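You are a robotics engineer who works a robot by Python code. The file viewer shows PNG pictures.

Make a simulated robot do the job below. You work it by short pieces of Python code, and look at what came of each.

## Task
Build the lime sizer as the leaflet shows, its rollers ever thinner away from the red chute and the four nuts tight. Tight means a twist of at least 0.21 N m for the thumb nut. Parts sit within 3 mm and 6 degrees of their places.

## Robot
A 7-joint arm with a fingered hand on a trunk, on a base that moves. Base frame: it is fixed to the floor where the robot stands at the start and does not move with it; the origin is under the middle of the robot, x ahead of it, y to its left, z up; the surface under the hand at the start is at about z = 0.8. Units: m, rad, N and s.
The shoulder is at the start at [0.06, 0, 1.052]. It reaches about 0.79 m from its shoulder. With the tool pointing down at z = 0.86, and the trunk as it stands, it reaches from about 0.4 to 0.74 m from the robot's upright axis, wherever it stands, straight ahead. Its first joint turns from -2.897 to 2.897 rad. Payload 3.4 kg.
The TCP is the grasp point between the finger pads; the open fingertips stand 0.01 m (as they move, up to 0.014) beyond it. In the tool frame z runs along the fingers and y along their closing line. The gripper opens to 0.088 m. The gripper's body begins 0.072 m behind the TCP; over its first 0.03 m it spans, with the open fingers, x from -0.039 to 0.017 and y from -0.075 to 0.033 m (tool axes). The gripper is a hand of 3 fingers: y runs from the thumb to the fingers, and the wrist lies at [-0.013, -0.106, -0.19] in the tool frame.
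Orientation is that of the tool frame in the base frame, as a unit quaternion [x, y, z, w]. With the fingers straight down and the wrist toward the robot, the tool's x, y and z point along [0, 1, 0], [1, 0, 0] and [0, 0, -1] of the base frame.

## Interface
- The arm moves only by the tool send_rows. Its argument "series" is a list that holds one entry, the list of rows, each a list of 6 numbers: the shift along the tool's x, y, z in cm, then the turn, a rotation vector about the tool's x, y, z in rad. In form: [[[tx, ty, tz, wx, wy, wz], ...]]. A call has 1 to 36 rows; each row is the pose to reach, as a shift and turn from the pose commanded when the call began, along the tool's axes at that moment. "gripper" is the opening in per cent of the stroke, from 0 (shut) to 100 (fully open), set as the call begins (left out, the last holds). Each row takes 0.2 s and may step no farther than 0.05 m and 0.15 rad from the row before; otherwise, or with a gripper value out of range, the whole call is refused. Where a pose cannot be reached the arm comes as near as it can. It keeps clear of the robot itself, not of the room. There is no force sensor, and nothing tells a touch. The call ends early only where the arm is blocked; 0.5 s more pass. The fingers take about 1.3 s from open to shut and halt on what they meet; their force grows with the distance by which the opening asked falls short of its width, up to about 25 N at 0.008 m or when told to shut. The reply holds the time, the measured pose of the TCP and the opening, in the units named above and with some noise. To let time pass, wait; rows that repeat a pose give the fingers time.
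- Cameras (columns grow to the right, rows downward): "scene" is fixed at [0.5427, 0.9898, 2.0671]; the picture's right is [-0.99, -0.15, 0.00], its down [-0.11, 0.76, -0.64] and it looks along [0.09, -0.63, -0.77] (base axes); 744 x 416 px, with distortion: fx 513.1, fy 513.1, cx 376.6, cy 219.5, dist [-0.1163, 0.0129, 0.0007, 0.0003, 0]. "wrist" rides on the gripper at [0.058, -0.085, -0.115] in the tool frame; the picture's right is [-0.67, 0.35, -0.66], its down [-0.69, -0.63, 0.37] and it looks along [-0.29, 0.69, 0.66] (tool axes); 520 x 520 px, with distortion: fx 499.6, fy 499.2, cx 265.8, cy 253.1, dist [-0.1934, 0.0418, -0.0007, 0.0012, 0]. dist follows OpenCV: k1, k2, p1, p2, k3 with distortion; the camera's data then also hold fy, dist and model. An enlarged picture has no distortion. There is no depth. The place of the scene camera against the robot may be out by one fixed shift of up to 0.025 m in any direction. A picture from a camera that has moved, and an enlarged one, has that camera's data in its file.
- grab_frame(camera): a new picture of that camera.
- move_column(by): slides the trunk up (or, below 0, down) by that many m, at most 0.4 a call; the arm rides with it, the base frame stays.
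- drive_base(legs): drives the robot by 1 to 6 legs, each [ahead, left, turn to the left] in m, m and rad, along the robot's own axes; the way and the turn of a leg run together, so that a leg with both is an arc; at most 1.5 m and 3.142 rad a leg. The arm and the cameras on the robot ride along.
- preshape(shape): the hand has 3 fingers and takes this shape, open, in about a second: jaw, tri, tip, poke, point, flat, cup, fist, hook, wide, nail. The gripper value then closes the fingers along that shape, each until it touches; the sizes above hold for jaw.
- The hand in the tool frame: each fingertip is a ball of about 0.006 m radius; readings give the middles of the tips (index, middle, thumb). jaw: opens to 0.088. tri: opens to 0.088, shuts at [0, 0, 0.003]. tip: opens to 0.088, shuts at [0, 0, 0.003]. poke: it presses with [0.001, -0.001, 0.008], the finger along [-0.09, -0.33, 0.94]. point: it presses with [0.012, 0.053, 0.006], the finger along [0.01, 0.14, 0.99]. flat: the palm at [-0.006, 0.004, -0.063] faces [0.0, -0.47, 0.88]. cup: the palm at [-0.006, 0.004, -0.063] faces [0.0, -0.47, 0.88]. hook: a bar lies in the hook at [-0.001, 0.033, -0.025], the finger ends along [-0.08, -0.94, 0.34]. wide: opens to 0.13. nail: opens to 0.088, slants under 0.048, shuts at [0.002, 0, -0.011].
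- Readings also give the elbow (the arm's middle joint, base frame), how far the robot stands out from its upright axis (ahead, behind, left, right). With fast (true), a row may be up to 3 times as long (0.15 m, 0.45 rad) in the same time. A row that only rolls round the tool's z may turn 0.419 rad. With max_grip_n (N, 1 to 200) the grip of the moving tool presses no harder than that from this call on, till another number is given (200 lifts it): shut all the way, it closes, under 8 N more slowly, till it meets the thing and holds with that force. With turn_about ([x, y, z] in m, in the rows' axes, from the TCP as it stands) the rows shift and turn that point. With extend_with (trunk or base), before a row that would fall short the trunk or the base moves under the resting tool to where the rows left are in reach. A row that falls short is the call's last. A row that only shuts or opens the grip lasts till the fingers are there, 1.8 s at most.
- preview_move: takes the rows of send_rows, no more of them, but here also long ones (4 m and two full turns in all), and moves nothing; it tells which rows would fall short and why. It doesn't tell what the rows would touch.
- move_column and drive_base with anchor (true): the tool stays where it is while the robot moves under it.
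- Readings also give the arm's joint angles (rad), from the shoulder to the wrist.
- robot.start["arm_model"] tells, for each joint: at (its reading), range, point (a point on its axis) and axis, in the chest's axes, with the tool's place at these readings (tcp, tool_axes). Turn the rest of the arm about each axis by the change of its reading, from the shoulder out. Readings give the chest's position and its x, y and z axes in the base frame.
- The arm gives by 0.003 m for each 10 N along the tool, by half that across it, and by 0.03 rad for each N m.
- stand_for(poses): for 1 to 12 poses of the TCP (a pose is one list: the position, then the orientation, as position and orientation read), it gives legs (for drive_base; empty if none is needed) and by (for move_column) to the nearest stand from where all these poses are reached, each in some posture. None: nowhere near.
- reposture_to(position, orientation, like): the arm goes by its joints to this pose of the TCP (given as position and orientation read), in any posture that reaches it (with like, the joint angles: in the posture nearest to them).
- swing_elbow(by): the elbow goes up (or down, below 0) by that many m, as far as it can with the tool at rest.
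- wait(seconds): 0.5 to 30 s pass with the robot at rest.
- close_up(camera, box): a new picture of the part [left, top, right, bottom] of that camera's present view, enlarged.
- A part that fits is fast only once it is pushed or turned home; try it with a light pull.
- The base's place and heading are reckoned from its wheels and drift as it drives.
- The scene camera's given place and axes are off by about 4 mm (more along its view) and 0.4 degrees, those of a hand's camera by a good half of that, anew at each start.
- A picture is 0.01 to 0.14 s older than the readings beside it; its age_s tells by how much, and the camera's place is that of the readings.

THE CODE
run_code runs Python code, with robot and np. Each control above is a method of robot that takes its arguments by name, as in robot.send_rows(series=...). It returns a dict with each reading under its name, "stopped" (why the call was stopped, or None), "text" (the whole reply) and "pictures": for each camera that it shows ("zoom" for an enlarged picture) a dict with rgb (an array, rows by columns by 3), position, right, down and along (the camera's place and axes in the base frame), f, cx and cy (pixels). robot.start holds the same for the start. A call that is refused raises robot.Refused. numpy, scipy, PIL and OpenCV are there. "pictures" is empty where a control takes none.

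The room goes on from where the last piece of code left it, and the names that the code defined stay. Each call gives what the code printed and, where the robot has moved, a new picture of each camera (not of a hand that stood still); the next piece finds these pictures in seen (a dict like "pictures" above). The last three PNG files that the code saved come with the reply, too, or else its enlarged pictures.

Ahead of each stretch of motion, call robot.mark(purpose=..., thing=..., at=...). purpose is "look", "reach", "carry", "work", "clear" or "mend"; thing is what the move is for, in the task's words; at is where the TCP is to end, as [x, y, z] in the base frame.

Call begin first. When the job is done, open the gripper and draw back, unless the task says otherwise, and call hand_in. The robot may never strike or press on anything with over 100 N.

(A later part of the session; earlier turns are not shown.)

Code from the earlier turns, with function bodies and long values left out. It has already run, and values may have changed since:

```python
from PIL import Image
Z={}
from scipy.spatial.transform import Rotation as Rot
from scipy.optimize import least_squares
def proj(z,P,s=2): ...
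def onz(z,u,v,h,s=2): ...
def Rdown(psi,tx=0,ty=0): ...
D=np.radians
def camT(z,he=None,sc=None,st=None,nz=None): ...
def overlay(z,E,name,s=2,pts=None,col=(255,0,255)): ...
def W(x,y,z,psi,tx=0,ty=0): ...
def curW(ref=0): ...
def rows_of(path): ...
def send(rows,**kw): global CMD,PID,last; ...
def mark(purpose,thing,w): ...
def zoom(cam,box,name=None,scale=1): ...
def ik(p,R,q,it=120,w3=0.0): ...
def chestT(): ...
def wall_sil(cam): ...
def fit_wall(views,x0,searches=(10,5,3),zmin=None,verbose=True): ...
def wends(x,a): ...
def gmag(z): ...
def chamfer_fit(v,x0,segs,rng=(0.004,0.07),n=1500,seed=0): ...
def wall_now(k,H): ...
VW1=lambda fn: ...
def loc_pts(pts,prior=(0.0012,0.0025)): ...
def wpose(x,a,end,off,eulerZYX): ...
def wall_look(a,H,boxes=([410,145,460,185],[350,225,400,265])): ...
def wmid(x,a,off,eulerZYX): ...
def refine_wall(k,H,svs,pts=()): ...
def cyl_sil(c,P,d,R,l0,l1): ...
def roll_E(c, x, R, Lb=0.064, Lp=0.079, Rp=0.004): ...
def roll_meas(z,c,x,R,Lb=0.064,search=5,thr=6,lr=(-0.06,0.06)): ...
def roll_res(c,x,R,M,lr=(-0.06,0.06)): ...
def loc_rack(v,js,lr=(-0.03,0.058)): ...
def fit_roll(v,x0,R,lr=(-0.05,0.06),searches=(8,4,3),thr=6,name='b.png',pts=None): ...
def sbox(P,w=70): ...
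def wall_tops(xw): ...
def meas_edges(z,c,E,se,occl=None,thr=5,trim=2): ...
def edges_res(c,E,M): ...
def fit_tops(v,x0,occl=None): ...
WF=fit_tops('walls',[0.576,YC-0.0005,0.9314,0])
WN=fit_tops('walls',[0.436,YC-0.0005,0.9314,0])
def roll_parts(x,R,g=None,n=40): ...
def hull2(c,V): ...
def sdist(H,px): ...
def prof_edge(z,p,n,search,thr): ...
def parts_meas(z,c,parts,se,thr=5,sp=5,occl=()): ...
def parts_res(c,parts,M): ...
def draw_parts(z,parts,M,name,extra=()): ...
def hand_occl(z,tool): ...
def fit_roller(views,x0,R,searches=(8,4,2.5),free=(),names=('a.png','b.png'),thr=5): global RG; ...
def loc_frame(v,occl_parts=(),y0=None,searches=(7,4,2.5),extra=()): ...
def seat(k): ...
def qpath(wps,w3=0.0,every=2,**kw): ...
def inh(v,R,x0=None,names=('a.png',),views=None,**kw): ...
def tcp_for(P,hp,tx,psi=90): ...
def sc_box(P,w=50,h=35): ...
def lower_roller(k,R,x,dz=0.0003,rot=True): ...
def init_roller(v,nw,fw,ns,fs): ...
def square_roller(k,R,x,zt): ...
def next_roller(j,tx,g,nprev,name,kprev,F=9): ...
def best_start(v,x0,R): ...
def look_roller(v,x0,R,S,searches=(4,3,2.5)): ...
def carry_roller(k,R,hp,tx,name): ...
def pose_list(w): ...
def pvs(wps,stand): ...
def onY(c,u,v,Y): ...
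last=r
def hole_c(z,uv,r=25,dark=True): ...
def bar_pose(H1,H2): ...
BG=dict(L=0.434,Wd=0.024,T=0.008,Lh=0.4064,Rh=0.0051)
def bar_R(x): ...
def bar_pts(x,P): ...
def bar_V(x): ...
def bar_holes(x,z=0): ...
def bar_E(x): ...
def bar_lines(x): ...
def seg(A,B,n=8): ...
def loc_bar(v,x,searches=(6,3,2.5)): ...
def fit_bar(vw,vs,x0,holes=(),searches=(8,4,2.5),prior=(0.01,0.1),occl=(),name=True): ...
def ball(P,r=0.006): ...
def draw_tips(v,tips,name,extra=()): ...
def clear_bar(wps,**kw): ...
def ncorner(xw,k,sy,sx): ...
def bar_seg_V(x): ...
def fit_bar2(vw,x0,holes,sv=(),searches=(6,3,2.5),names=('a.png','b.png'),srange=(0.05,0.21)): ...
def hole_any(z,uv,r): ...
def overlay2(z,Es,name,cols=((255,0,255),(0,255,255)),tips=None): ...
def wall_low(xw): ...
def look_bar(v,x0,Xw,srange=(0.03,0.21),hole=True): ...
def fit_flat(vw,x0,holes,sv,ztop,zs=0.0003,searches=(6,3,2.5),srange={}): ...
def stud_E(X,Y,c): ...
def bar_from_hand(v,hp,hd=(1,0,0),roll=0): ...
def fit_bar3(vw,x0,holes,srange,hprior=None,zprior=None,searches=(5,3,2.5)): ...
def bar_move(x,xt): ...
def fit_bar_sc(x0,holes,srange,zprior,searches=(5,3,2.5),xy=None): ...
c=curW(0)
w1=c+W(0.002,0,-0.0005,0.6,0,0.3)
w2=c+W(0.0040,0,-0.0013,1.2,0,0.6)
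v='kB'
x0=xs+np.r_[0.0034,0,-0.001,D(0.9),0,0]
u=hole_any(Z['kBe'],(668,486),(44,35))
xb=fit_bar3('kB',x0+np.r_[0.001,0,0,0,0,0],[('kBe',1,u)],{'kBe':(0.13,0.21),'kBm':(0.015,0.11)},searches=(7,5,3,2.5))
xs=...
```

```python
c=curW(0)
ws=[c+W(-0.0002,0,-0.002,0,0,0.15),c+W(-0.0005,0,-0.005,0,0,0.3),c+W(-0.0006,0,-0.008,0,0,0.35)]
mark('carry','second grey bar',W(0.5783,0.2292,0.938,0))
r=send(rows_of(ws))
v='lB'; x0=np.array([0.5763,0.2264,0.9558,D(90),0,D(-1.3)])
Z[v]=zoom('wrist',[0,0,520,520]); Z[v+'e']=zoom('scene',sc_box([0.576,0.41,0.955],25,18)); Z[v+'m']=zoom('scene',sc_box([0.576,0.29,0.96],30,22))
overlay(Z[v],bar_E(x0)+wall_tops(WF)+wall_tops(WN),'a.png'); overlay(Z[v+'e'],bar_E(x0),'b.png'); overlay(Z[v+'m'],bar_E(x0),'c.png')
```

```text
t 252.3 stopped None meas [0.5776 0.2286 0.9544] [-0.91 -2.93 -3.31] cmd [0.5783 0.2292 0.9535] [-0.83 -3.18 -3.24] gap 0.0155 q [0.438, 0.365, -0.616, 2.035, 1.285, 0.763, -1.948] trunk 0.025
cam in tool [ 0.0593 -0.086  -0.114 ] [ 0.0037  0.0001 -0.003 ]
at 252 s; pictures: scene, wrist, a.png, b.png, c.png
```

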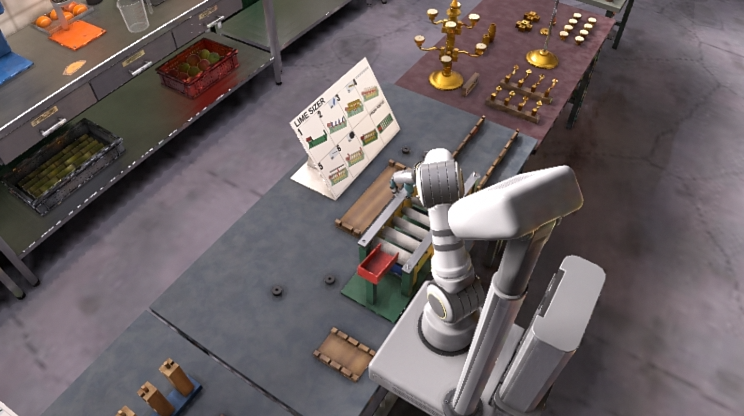

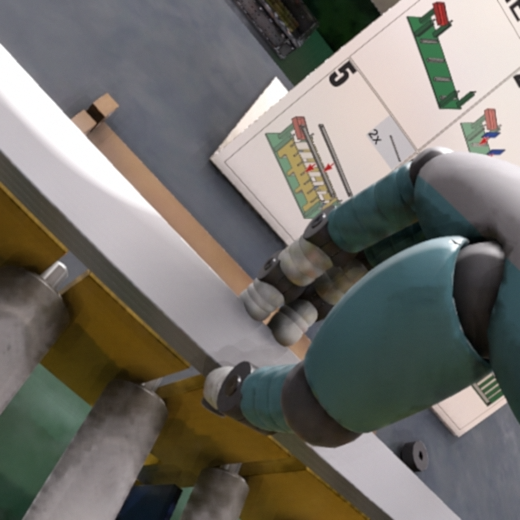

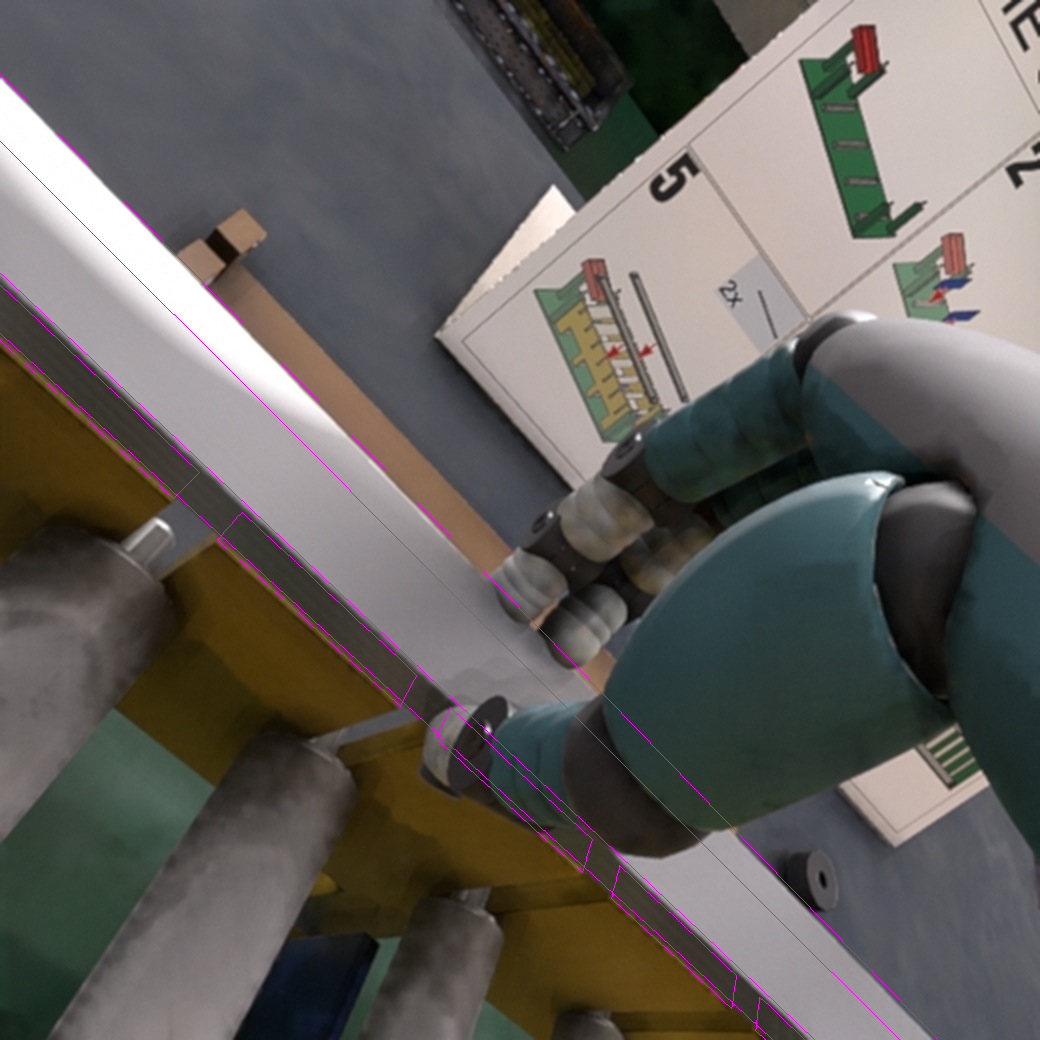

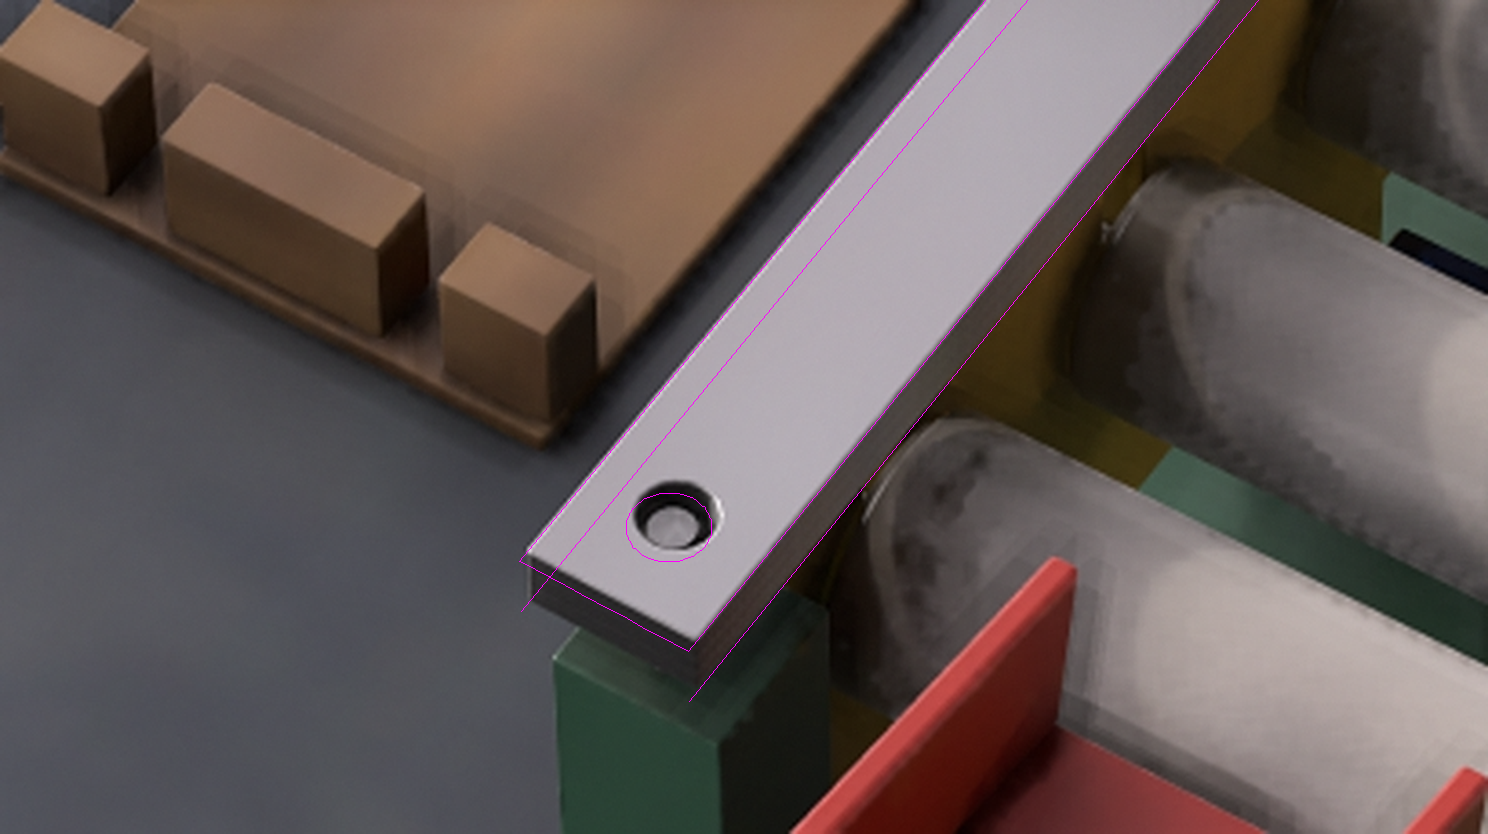

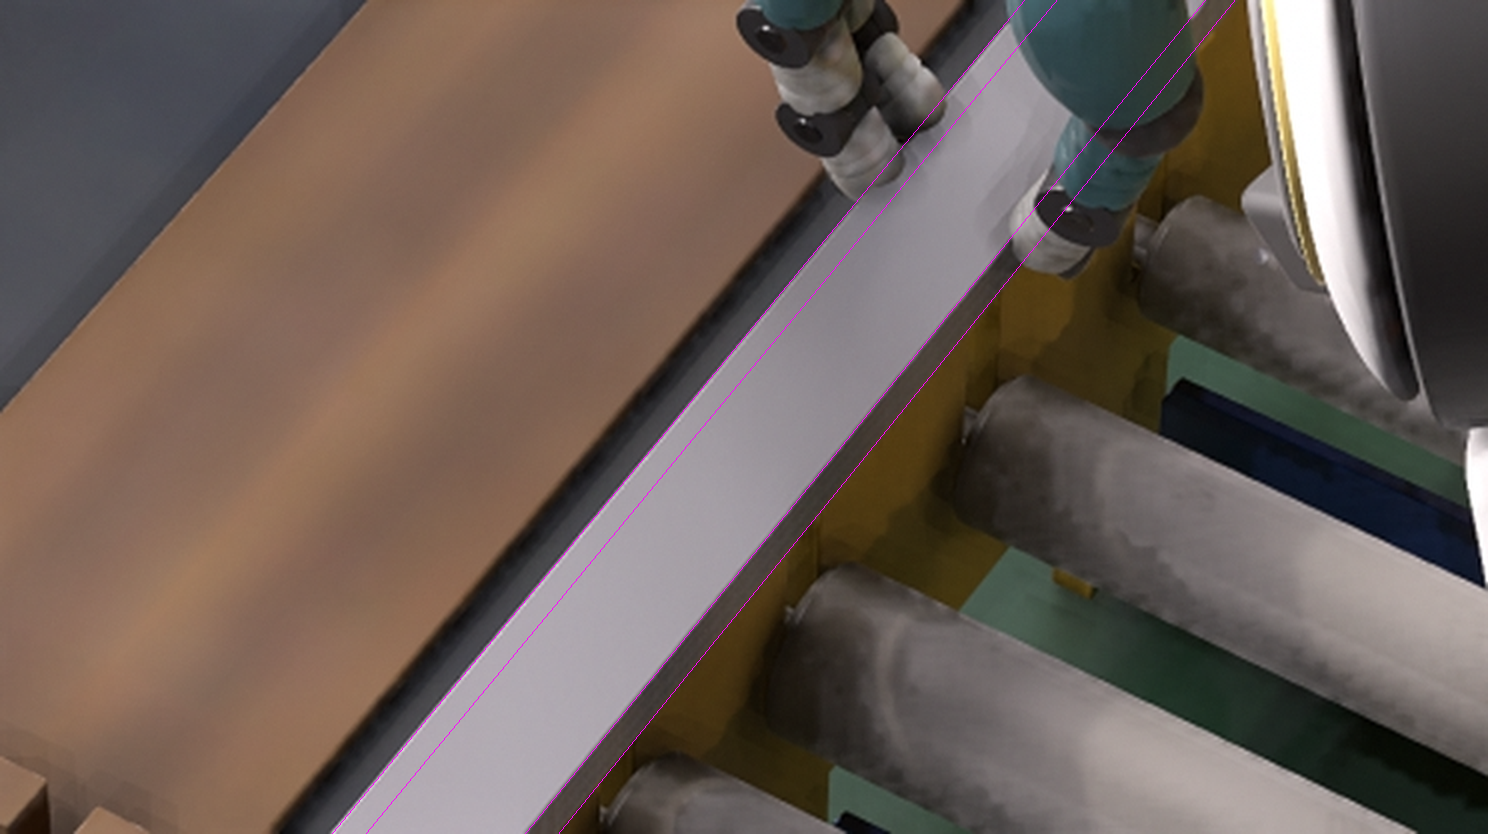

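```python
c=curW(0)
ws=[c+W(0,0,-0.005,0,0,-0.1),c+W(0,0.0002,-0.0105,0,0,-0.2),c+W(0,0.0003,-0.0150,0,0,-0.2)]
r=send(rows_of(ws))
v='mB'; x0=np.array([0.576,0.2264,0.942,D(90),0,0])
Z[v]=zoom('wrist',[0,0,520,520]); Z[v+'e']=zoom('scene',sc_box([0.576,0.41,0.95],25,18)); Z[v+'m']=zoom('scene',sc_box([0.576,0.29,0.95],30,22))
overlay(Z[v],bar_E(x0)+wall_tops(WF)+wall_tops(WN),'a.png'); overlay(Z[v+'e'],bar_E(x0),'b.png'); overlay(Z[v+'m'],bar_E(x0),'c.png')
```

```text
t 253.2 stopped None meas [0.577  0.2313 0.939 ] [-0.91 -2.93 -3.31] cmd [0.5783 0.2295 0.9385] [-0.83 -3.18 -3.44] gap 0.0155 q [0.456, 0.398, -0.595, 2.047, 1.344, 0.754, -2.009] trunk 0.025
cam in tool [ 0.0585 -0.0861 -0.1145] [ 0.0036  0.0006 -0.0021]
at 253 s; pictures: scene, wrist, a.png, b.png, c.png
```

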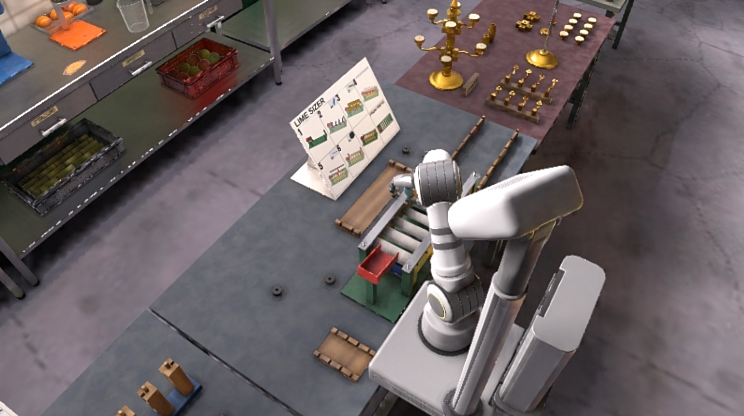

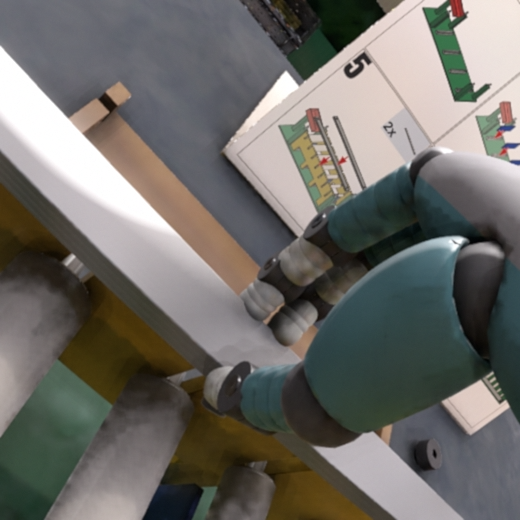

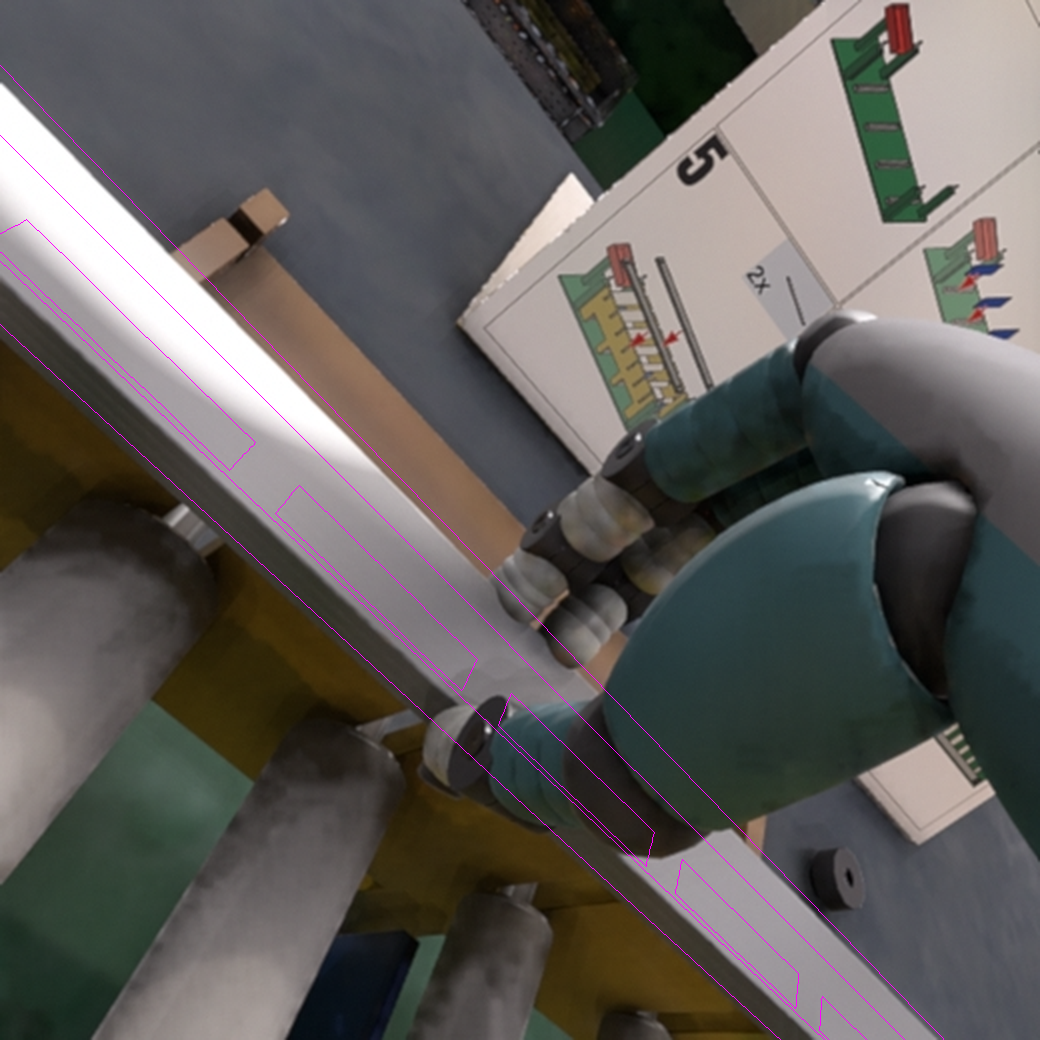

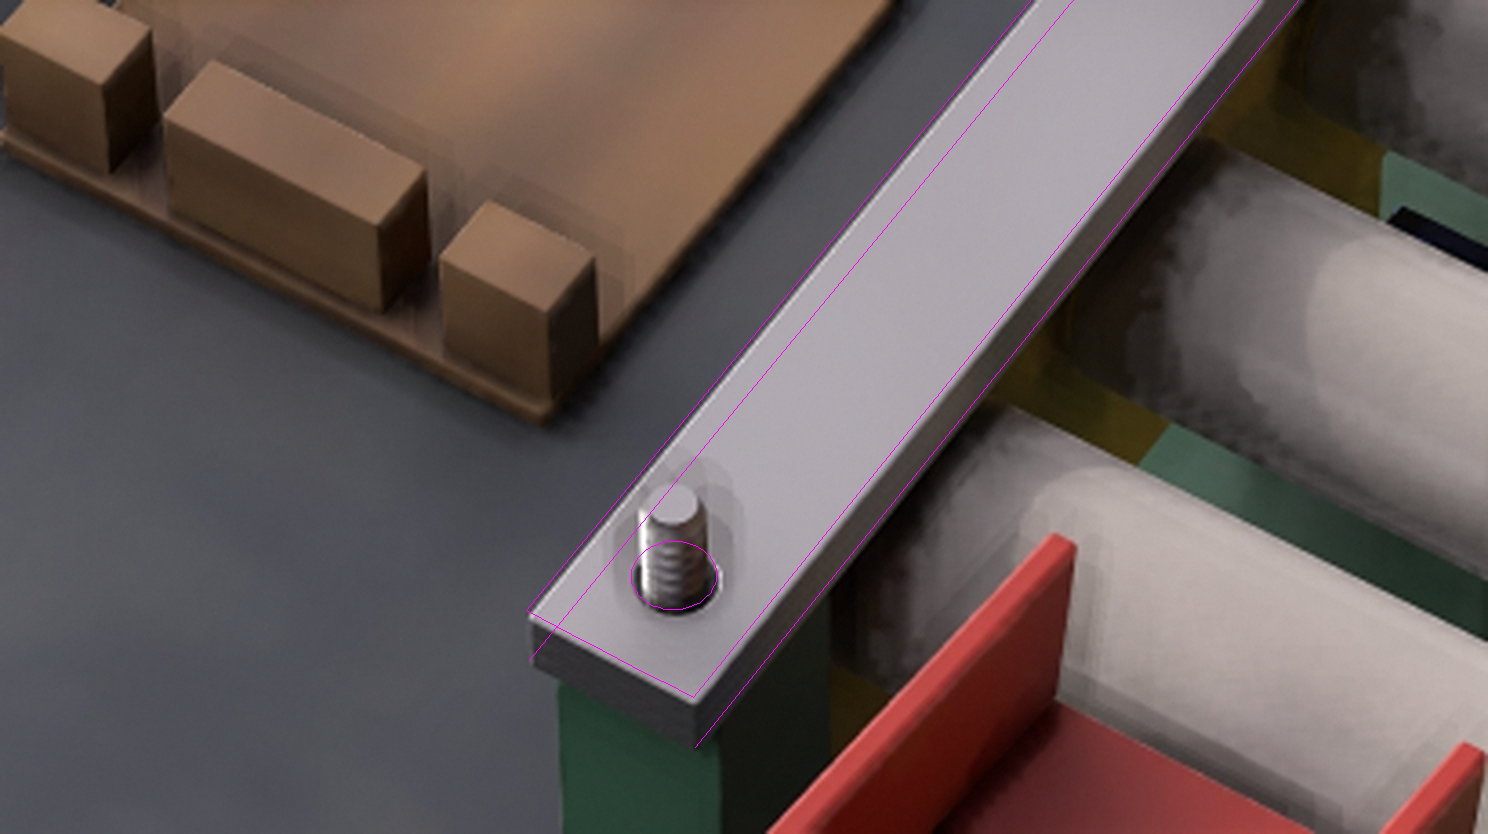

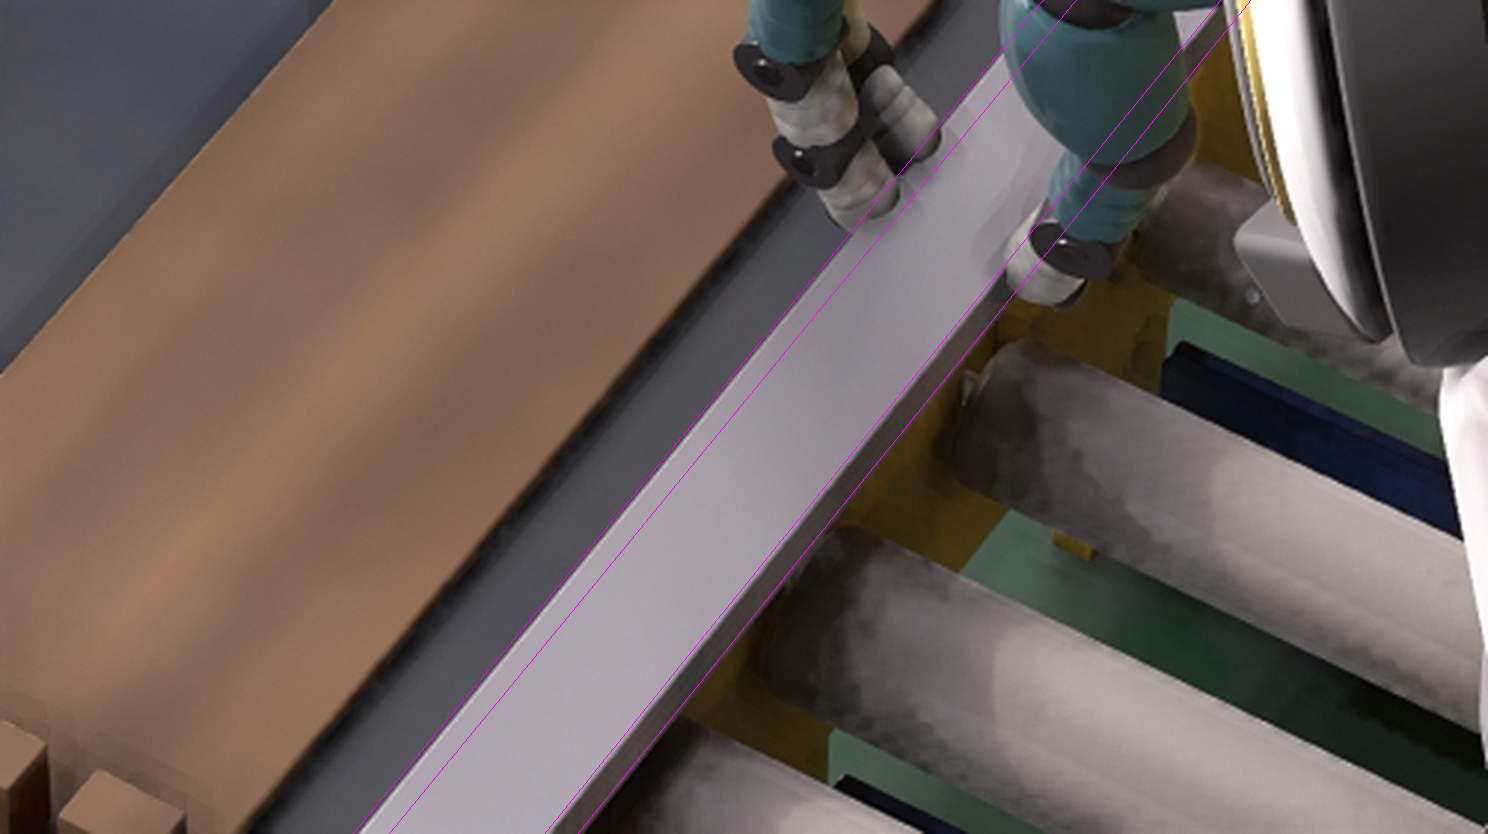

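```python
print([k for k in Z.keys()])
Z['n4z']=zoom('wrist',[395,420,465,490]); Image.fromarray(Z['n4z']['rgb']).resize((1040,1040),Image.LANCZOS).save('a.png')
Z['n2z']=zoom('scene',sc_box([0.6446,0.5106,0.815],16,10)); Image.fromarray(Z['n2z']['rgb']).resize((Z['n2z']['rgb'].shape[1]*2,Z['n2z']['rgb'].shape[0]*2),Image.LANCZOS).save('b.png')
Z['lf6']=zoom('scene',[325,125,400,195]); Image.fromarray(Z['lf6']['rgb']).resize((Z['lf6']['rgb'].shape[1]*2,Z['lf6']['rgb'].shape[0]*2),Image.LANCZOS).save('c.png')
print(last['text'])
```

```text
['l1', 'l2', 'b1', 'b2', 'r', 'd', 'bars', 'y', 'w1', 'w2', 'w3', 'rob', 'und', 'v1', 'v2', 'hand', 'ra', 'rb', 'g0', 'g0s', 'g1', 'g1s', 'g1a', 'g1b', 'g1c', 's4', 's4s', 's4b', 'dv8', 'dv9', 't', 'dv10', 'dv11', 'post0', 'post0w', 'p2', 'p2g', 'dv14', 'dv15', 'p16', 'p17', 'dv18', 'hs', 'dv19', 't2', 'dv20', 'ds20', 'dv21', 'dv22', 'p23', 'p24', 't1', 'sA', 'wA', 'dv26', 'dv27', 'dv28', 'dv30', 'dall', 'yA', 'yB', 's2a', 'wl', 'wg', 'wh', 'whs', 'wa36', 'ws36', 'e1', 'e0', 'wa37', 'wa38', 'wa39', 'wa40', 'w1in', 'wa42', 'e2', 'wa43', 'wa44', 'wa45', 'rr', 'rp', 'walls', 'h1', 'h1s', 's1', 's1s', 'p2s', 'g2', 'h2', 'h2s', 's2', 's2s', 'g3', 'h3', 'h3s', 's3', 's3s', 'g4', 'h4', 'h4s', 'g5', 'h5', 'h5s', 'h5b', 'h5bs', 'm5', 'm5s', 's5', 's5s', 'g6', 'h6', 'h6s', 's6', 's6s', 'g7', 'nutA', 'h7', 'h7s', 's7', 's7s', 'stud', 'bA', 'bB', 'bBe', 'nz34', 'plat', 'leg', 'leg2', 'd3', 'd3s', 'pA', 'pAs', 'gA', 'gAz', 'lA', 'lAs', 'tips', 'tipss', 'gA2', 'gA3', 'lAz', 'lAe', 'lAm', 'hA', 'hAs', 'hAe', 'hAm', 'hA2', 'iA', 'iAe', 'iAm', 'iA2', 'iA2e', 'iA2m', 'sAe', 'sAm', 'pB', 'pBs', 'gB', 'gBz', 'lB', 'lBs', 'lBz', 'hB', 'hBe', 'hBm', 'hBs', 'iB', 'iBe', 'iBm', 'iB2', 'iB2e', 'iB2m', 'jB', 'jBe', 'jBm', 'kB', 'kBe', 'kBm', 'lBe', 'lBm', 'mB',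 'mBe', 'mBm']
time_s: 253.2
position: [0.6165, -0.04, 0.939]
orientation: [0.848, 0.529, -0.011, 0.037]
finger_gap: 0.0155
shape: jaw
fingertips: [[0.0037, 0.0125, 0.0042], [-0.0101, 0.0137, 0.003], [-0.0011, -0.0166, 0.0032]]
joint angles: [0.456, 0.398, -0.595, 2.047, 1.344, 0.754, -2.009]
elbow: [0.5253, 0.2489, 1.3237]
joints allow a turn about the tool's z of: [6.283, -2.793]
trunk travel left (down, up): [-0.565, 0.025]
robot x, y, heading: [0.4026, 0.384, -0.432]
stands out: [0.416, 0.268, 0.279, 0.35]
chest position: [0.4047, 0.3864, 1.0907]
chest axes: [[0.9083, -0.4182, 0.0004], [0.4182, 0.9083, 0.0], [-0.0003, 0.0002, 1.0]]
at 253 s; pictures: a.png, b.png, c.png
```

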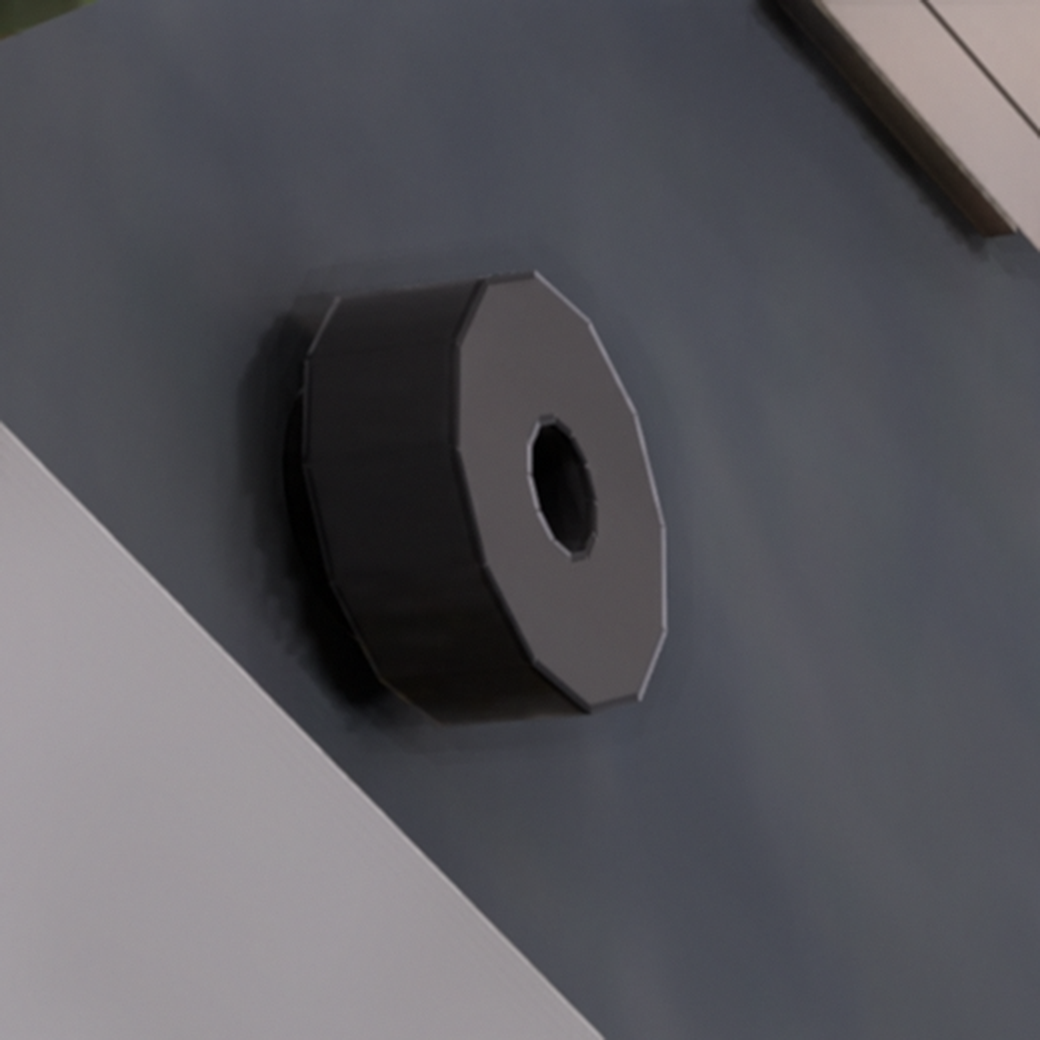

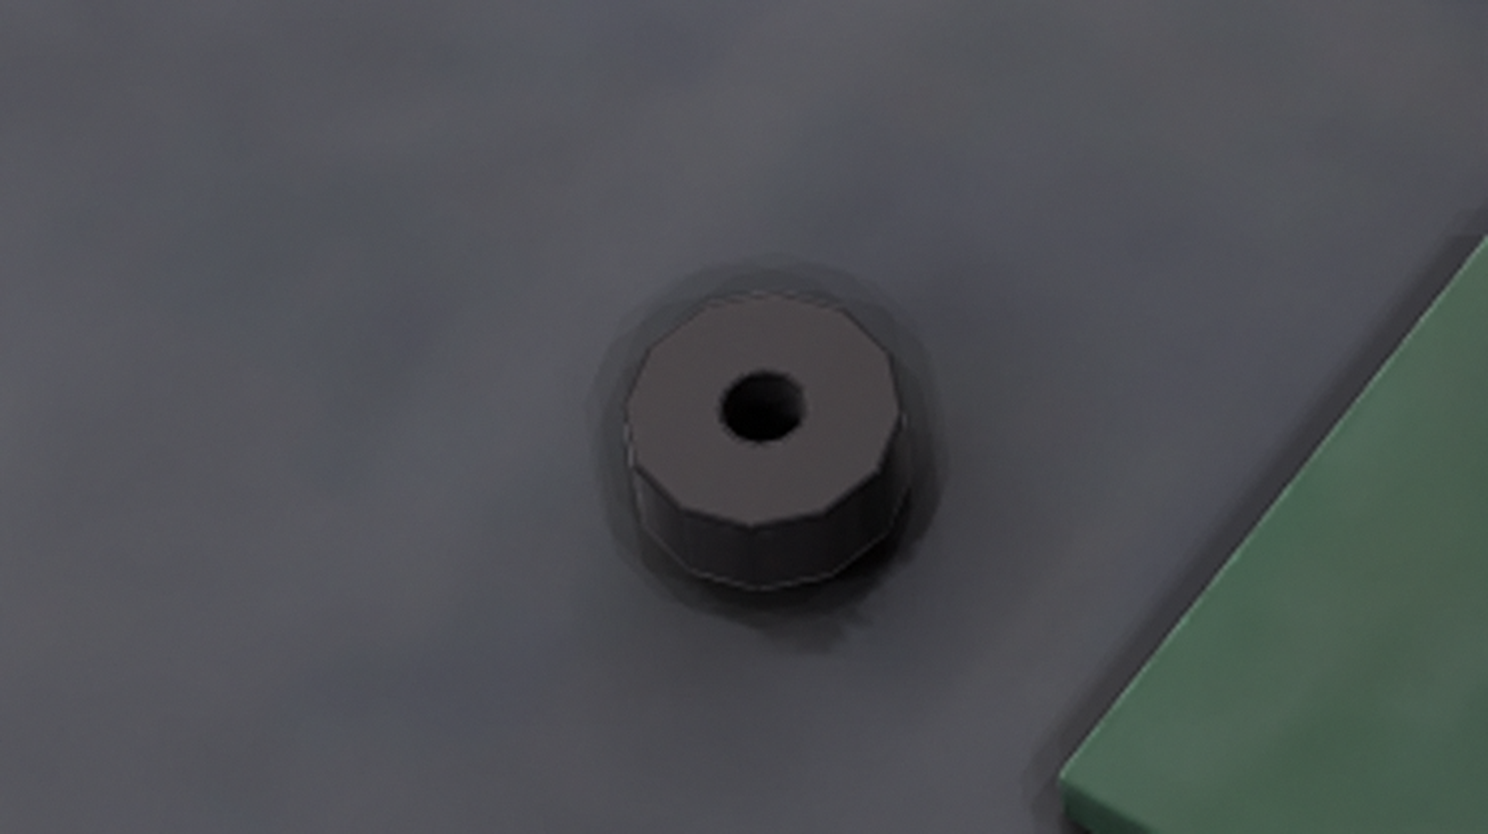

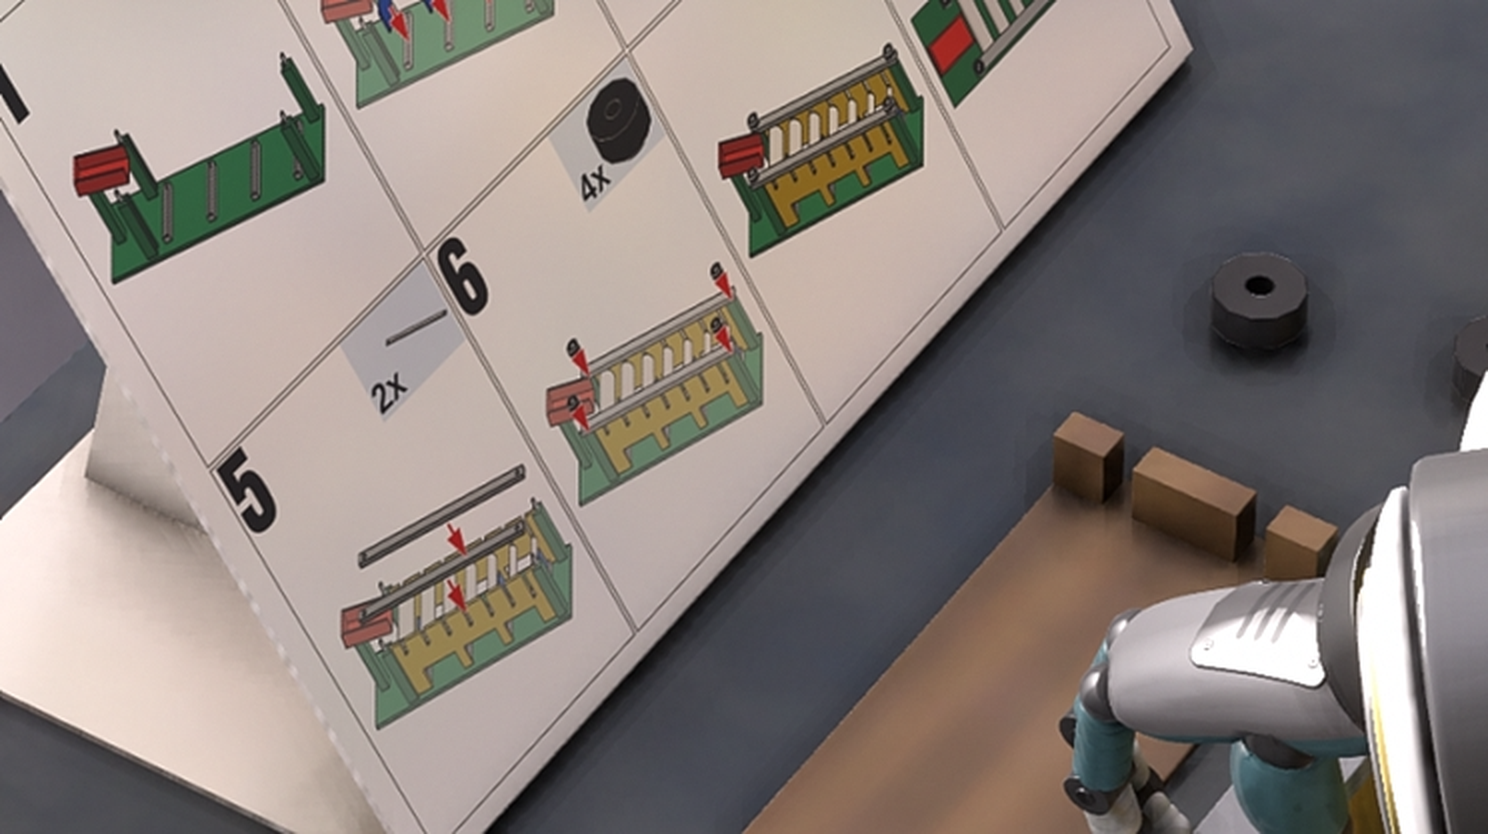

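```python
am=robot.start['arm_model']; print(am)
print('scene cam',camT(Z['n2z'])['position'])
```

```text
{'at': [0.07121, -0.61366, -0.53355, 2.26579, 0.06877, 0.87197, -0.63547], 'range': [[-2.86234, 2.86234], [-1.46608, 2.05949], [-2.56563, 2.56563], [0.03491, 2.56563], [-2.86234, 2.86234], [-2.00713, 2.00713], [-3.00197, 3.00197]], 'point': [[0.0608, -0.0003, -0.1532], [0.061, -0.0003, 0.0003], [0.0162, 0.0028, 0.0642], [-0.0656, -0.0088, 0.2303], [0.0214, -0.0652, 0.2484], [0.2071, -0.1611, 0.218], [0.2491, -0.1611, 0.1621]], 'axis': [[-0.0009, 0.0003, -1.0], [0.0711, 0.9975, 0.0003], [-0.5736, 0.0407, 0.8181], [0.4763, 0.8291, 0.2927], [0.8792, -0.4543, -0.1437], [0.4742, 0.8048, 0.357], [0.6012, 0.0003, -0.7991]], 'slides': [False, False, False, False, False, False, False], 'tcp': [0.3128, -0.1484, 0.0281], 'tool_axes': [[-0.0001, 1.0, 0.0002], [1.0, 0.0001, -0.0008], [-0.0008, 0.0002, -1.0]]}
scene cam [0.0891 1.1179 2.069 ]
at 253 s; pictures: none, as the robot has not moved
```

```python
def ikS(w,q,sh=(0,0,0),w3=0.0,it=40):
    pc,Rc=chestT(); return ik(Rc.T@(w[:3]-pc),Rc.T@Rdown(*w[3:]),np.array(q,float),it=it,w3=w3)
pc,Rc=chestT(); print(pc); sho=pc+Rc@np.array([0.061,0,0]); print(sho)
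for d in (0.36,0.42,0.48):
  for dz in (0,):
    print('d',d)
    for sg in (1,-1):
        q=np.array([0,0.3,0,2.0,0,0.7,0.0]); 
        w=W(sho[0]+d,sho[1],0.958+dz,0); 
        best=None
        for q7 in (-2,-1,0,1,2):
            o=ikS(w,np.r_[q[:6],q7],it=150)
            if o[1]<1e-4 and (best is None or np.abs(o[0][4:]).sum()<np.abs(best[4:]).sum()): best=o[0]
        q=best
        for a in range(0,400,10):
            w[3]=D(sg*a); o=ikS(w,q); q=o[0]
            if a%40==0 or o[1]>1e-3: print('  ',sg*a,q.round(2),'ERR' if o[1]>1e-3 else '', 'elbow',(Rc@o[2][3]+pc-sho).round(2))
            if o[1]>1e-3: break
```

```text
[0.2039 0.527  1.0907]
[0.2649 0.5275 1.0907]
d 0.36
   0 [ 0.06 -0.06 -0.    2.46  0.28  0.1  -0.32]  elbow [ 0.02 -0.    0.26]
   40 [ 0.27  0.09  0.    2.29  1.01  0.62 -1.77]  elbow [ 0.05 -0.02  0.26]
   80 [ 0.31  0.32  0.01  1.98  0.74  1.07 -2.13]  elbow [ 0.11 -0.03  0.24]
   120 [ 0.25  0.52  0.06  1.67  0.45  1.42 -2.46]  elbow [ 0.16 -0.04  0.21]
   160 [ 0.22  0.64  0.21  1.49  0.08  1.63 -2.81]  elbow [ 0.18 -0.03  0.19]
   190 [ 0.33  0.69  0.54  1.5  -0.31  1.7  -3.  ] ERR elbow [ 0.19 -0.04  0.18]
   0 [ 0.06 -0.06 -0.    2.46  0.28  0.1  -0.32]  elbow [ 0.02 -0.    0.26]
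   -40 [-0.21  0.02  0.    2.37 -1.04  0.58  1.76]  elbow [0.04 0.01 0.26]
   -80 [-0.3   0.24 -0.01  2.09 -0.75  1.06  2.16]  elbow [0.09 0.03 0.25]
   -120 [-0.28  0.46 -0.06  1.76 -0.43  1.41  2.5 ]  elbow [0.14 0.04 0.22]
   -160 [-0.28  0.62 -0.24  1.53 -0.04  1.63  2.85]  elbow [0.17 0.04 0.19]
   -180 [-0.32  0.68 -0.42  1.48  0.2   1.69  3.  ] ERR elbow [0.18 0.05 0.18]
d 0.42
   0 [ 0.05  0.14  0.    2.22  0.17  0.14 -0.2 ]  elbow [ 0.07 -0.    0.25]
   40 [ 0.23  0.27  0.    2.04  0.95  0.63 -1.65]  elbow [ 0.1  -0.02  0.24]
   80 [ 0.27  0.5   0.01  1.69  0.72  1.12 -2.03]  elbow [ 0.15 -0.04  0.21]
   120 [ 0.22  0.74  0.06  1.32  0.45  1.53 -2.38]  elbow [ 0.2  -0.04  0.17]
   160 [ 0.16  0.89  0.2   1.06  0.07  1.8  -2.78]  elbow [ 0.22 -0.03  0.14]
   190 [ 0.25  0.94  0.56  1.08 -0.41  1.88 -3.  ] ERR elbow [ 0.23 -0.04  0.13]
   0 [ 0.05  0.14  0.    2.22  0.17  0.14 -0.2 ]  elbow [ 0.07 -0.    0.25]
   -40 [-0.17  0.21 -0.    2.12 -0.98  0.59  1.66]  elbow [0.09 0.02 0.25]
   -80 [-0.26  0.42 -0.01  1.82 -0.74  1.09  2.07]  elbow [0.13 0.04 0.22]
   -120 [-0.25  0.66 -0.06  1.44 -0.43  1.5   2.42]  elbow [0.18 0.04 0.18]
   -160 [-0.21  0.86 -0.22  1.12 -0.03  1.79  2.82]  elbow [0.22 0.04 0.15]
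   -180 [-0.23  0.93 -0.41  1.05  0.26  1.87  3.  ] ERR elbow [0.22 0.04 0.13]
d 0.48
   0 [ 0.04  0.33  0.    1.95  0.09  0.21 -0.12]  elbow [ 0.12 -0.    0.24]
   40 [ 0.2   0.46  0.    1.76  0.86  0.66 -1.51]  elbow [ 0.14 -0.03  0.22]
   80 [ 0.23  0.71  0.01  1.35  0.69  1.2  -1.92]  elbow [ 0.19 -0.04  0.17]
   120 [ 0.19  1.04  0.06  0.79  0.45  1.72 -2.26]  elbow [ 0.24 -0.04  0.1 ]
   140 [ 0.12  1.32  0.08  0.28  0.32  2.01 -2.44] ERR elbow [ 0.26 -0.03  0.03]
   0 [ 0.04  0.33  0.    1.95  0.09  0.21 -0.12]  elbow [ 0.12 -0.    0.24]
   -40 [-0.14  0.4  -0.    1.86 -0.89  0.62  1.52]  elbow [0.13 0.02 0.23]
   -80 [-0.22  0.62 -0.01  1.51 -0.71  1.16  1.96]  elbow [0.17 0.04 0.19]
   -120 [-0.21  0.92 -0.06  1.   -0.44  1.66  2.33]  elbow [0.22 0.05 0.13]
   -150 [-0.13  1.22 -0.12  0.46 -0.18  2.01  2.65] ERR elbow [0.25 0.03 0.06]
at 253 s; pictures: none, as the robot has not moved
```

```python
def rollmap(d,zs,w3=0.0,show=(0,30,60,90,120)):
    out=[]
    for sg in (1,-1):
        w=W(sho[0]+d,sho[1],0.958+(sho[2]-zs),0); q=ikS(w,[0,0.1,0,2.0,0,0.6,0],w3=w3,it=150)[0]; q0=q.copy(); rate=0
        for a in range(5,200,5):
            w[3]=D(sg*a); o=ikS(w,q,w3=w3,it=30); rate=max(rate,np.abs(o[0]-q).max()/D(5)); q=o[0]
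            if o[1]>1e-3 or q[3]<0.55 or abs(q[5])>1.9 or abs(q[6])>2.9: break
        out.append((sg*(a-5),round(rate,1)))
    print('d',d,'zs',zs,'q0',q0.round(2),out)
for zs in (1.09,1.02,0.97,0.92):
    for d in (0.33,0.36,0.45,0.49): rollmap(d,zs)
```

```text
d 0.33 zs 1.09 q0 [ 0.06 -0.18 -0.    2.57  0.31  0.11 -0.36] [(165, np.float64(6.0)), (0, np.float64(6.6))]
d 0.36 zs 1.09 q0 [ 0.06 -0.06 -0.    2.46  0.28  0.11 -0.31] [(170, np.float64(6.5)), (-165, np.float64(8.8))]
d 0.45 zs 1.09 q0 [ 0.04  0.24  0.    2.09  0.12  0.17 -0.15] [(150, np.float64(4.4)), (-155, np.float64(4.8))]
d 0.49 zs 1.09 q0 [ 0.04  0.36  0.    1.91  0.08  0.23 -0.11] [(120, np.float64(3.5)), (-130, np.float64(3.9))]
d 0.33 zs 1.02 q0 [ 0.06 -0.36 -0.    2.47  0.08  0.4  -0.12] [(165, np.float64(2.9)), (-160, np.float64(3.1))]
d 0.36 zs 1.02 q0 [ 0.06 -0.24 -0.    2.36  0.08  0.38 -0.11] [(165, np.float64(3.1)), (-165, np.float64(3.2))]
d 0.45 zs 1.02 q0 [ 0.04  0.1   0.    2.01  0.06  0.39 -0.08] [(130, np.float64(2.8)), (-135, np.float64(2.9))]
d 0.49 zs 1.02 q0 [ 0.04  0.24  0.    1.83  0.05  0.43 -0.07] [(115, np.float64(2.6)), (-120, np.float64(2.7))]
d 0.33 zs 0.97 q0 [ 0.06 -0.44 -0.    2.35  0.06  0.58 -0.09] [(155, np.float64(2.3)), (-155, np.float64(2.4))]
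d 0.36 zs 0.97 q0 [ 0.06 -0.31 -0.    2.25  0.05  0.55 -0.09] [(145, np.float64(2.4)), (-145, np.float64(2.4))]
d 0.45 zs 0.97 q0 [ 0.04  0.03  0.    1.91  0.04  0.55 -0.06] [(115, np.float64(2.3)), (-120, np.float64(2.3))]
d 0.49 zs 0.97 q0 [ 0.04  0.18  0.    1.73  0.03  0.58 -0.05] [(105, np.float64(2.7)), (-110, np.float64(2.2))]
d 0.33 zs 0.92 q0 [ 0.06 -0.47 -0.    2.22  0.05  0.75 -0.08] [(125, np.float64(2.0)), (-125, np.float64(2.1))]
d 0.36 zs 0.92 q0 [ 0.06 -0.35 -0.    2.12  0.04  0.72 -0.07] [(125, np.float64(2.0)), (-125, np.float64(2.1))]
d 0.45 zs 0.92 q0 [ 0.04 -0.   -0.    1.79  0.03  0.71 -0.05] [(105, np.float64(1.9)), (-110, np.float64(2.0))]
d 0.49 zs 0.92 q0 [ 0.04  0.15  0.    1.61  0.03  0.74 -0.05] [(90, np.float64(1.8)), (-100, np.float64(1.9))]
at 253 s; pictures: none, as the robot has not moved
```

```python
NG=dict(R=0.0155,H=0.0135,rh=0.0046)
def nut_R(x): return Rot.from_rotvec([x[4],x[5],0]).as_matrix()@Rot.from_euler('z',x[3]).as_matrix()
def nut_ring(x,r,dz):
    a=np.arange(12)*np.pi/6; return np.c_[r*np.cos(a),r*np.sin(a),dz+0*a]@nut_R(x).T+x[:3]
def nut_vis(x,c,g=None):
    g=g or NG; T=nut_ring(x,g['R'],0); m=(T+np.roll(T,-1,0))/2
    return [bool((m[i]-x[:3])@(c['position']-m[i])>0.12*g['R']*np.linalg.norm(c['position']-m[i])) for i in range(12)]
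def nut_E(x,vis=None,g=None,hole=True):
    g=g or NG; T=nut_ring(x,g['R'],0); B=nut_ring(x,g['R'],-g['H']); Hh=nut_ring(x,g['rh'],0)
    E=[(T[i],T[(i+1)%12]) for i in range(12)]+[(B[i],B[(i+1)%12]) for i in range(12) if vis is None or vis[i]]
    if hole: E+=[(Hh[i],Hh[(i+1)%12]) for i in range(12)]
    return E
def ring_pts(v,zt,uvs): 
    P=np.array([onz(camT(Z[v]),*u,zt) for u in uvs]); return P
P=ring_pts('n2z',0.8215,[(752,526),(828,514),(884,471),(902,410),(888,348),(840,303),(769,292),(700,306),(648,352),(626,412),(636,470),(682,511)])
c=P.mean(0); print(c,np.linalg.norm(P-c,axis=1).round(4),(np.degrees(np.arctan2(P[:,1]-c[1],P[:,0]-c[0]))%30).round(1))
uv4=[(535,272),(590,321),(636,414),(665,527),(666,630),(641,700),(590,713),(534,663),(485,566),(457,450),(457,341),(485,279)]
P=ring_pts('n4z',0.8215,uv4); c=P.mean(0); print(c,np.linalg.norm(P-c,axis=1).round(4),(np.degrees(np.arctan2(P[:,1]-c[1],P[:,0]-c[0]))%30).round(1))
cz=camT(Z['n4z'])
for i,u_ in ((8,(332,586)),(9,(306,464)),(10,(308,356)),(11,(338,298))):
    zs=np.linspace(0.80,0.82,201); e=[np.linalg.norm(proj(cz,np.r_[P[i,:2],z_])[0]-u_) for z_ in zs]; print(i,0.8215-zs[np.argmin(e)],min(e))
Z['n1z']=zoom('scene',sc_box([0.7498,0.6232,0.815],16,10))
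x1=np.array([0.7498,0.6232,0.8215,0,0,0]); overlay(Z['n1z'],nut_E(x1,nut_vis(x1,camT(Z['n1z']))),'a.png')
for nm,k in (('b.png','nutA'),):
    im=Image.fromarray(Z[k]['rgb']); im.resize((im.width*2,im.height*2),Image.LANCZOS).save(nm)
im=Z['n4z']['rgb'].astype(float); Image.fromarray((255*(im/255)**0.5).astype(np.uint8)).resize((1040,1040),Image.LANCZOS).save('c.png')
```

```text
[0.6441 0.5108 0.8215] [0.0145 0.0151 0.0153 0.0147 0.0149 0.0153 0.0148 0.015  0.0145 0.0145 0.015  0.0149] [1.5 2.9 2.3 2.2 3.6 3.7 3.5 2.5 2.9 4.  3.  1.1]
[ 0.7367 -0.0792  0.8215] [0.0148 0.0149 0.0147 0.0149 0.0148 0.0148 0.0148 0.0148 0.0148 0.0148 0.0149 0.0148] [20.6 20.4 20.9 20.9 21.3 21.6 19.9 20.5 20.9 21.5 20.7 21.7]
8 0.011800000000000033 4.880681324600134
9 0.011700000000000044 2.8356677532626855
10 0.011700000000000044 3.3443109597367138
11 0.011700000000000044 0.13812847109267373
at 253 s; pictures: a.png, b.png, c.png
```

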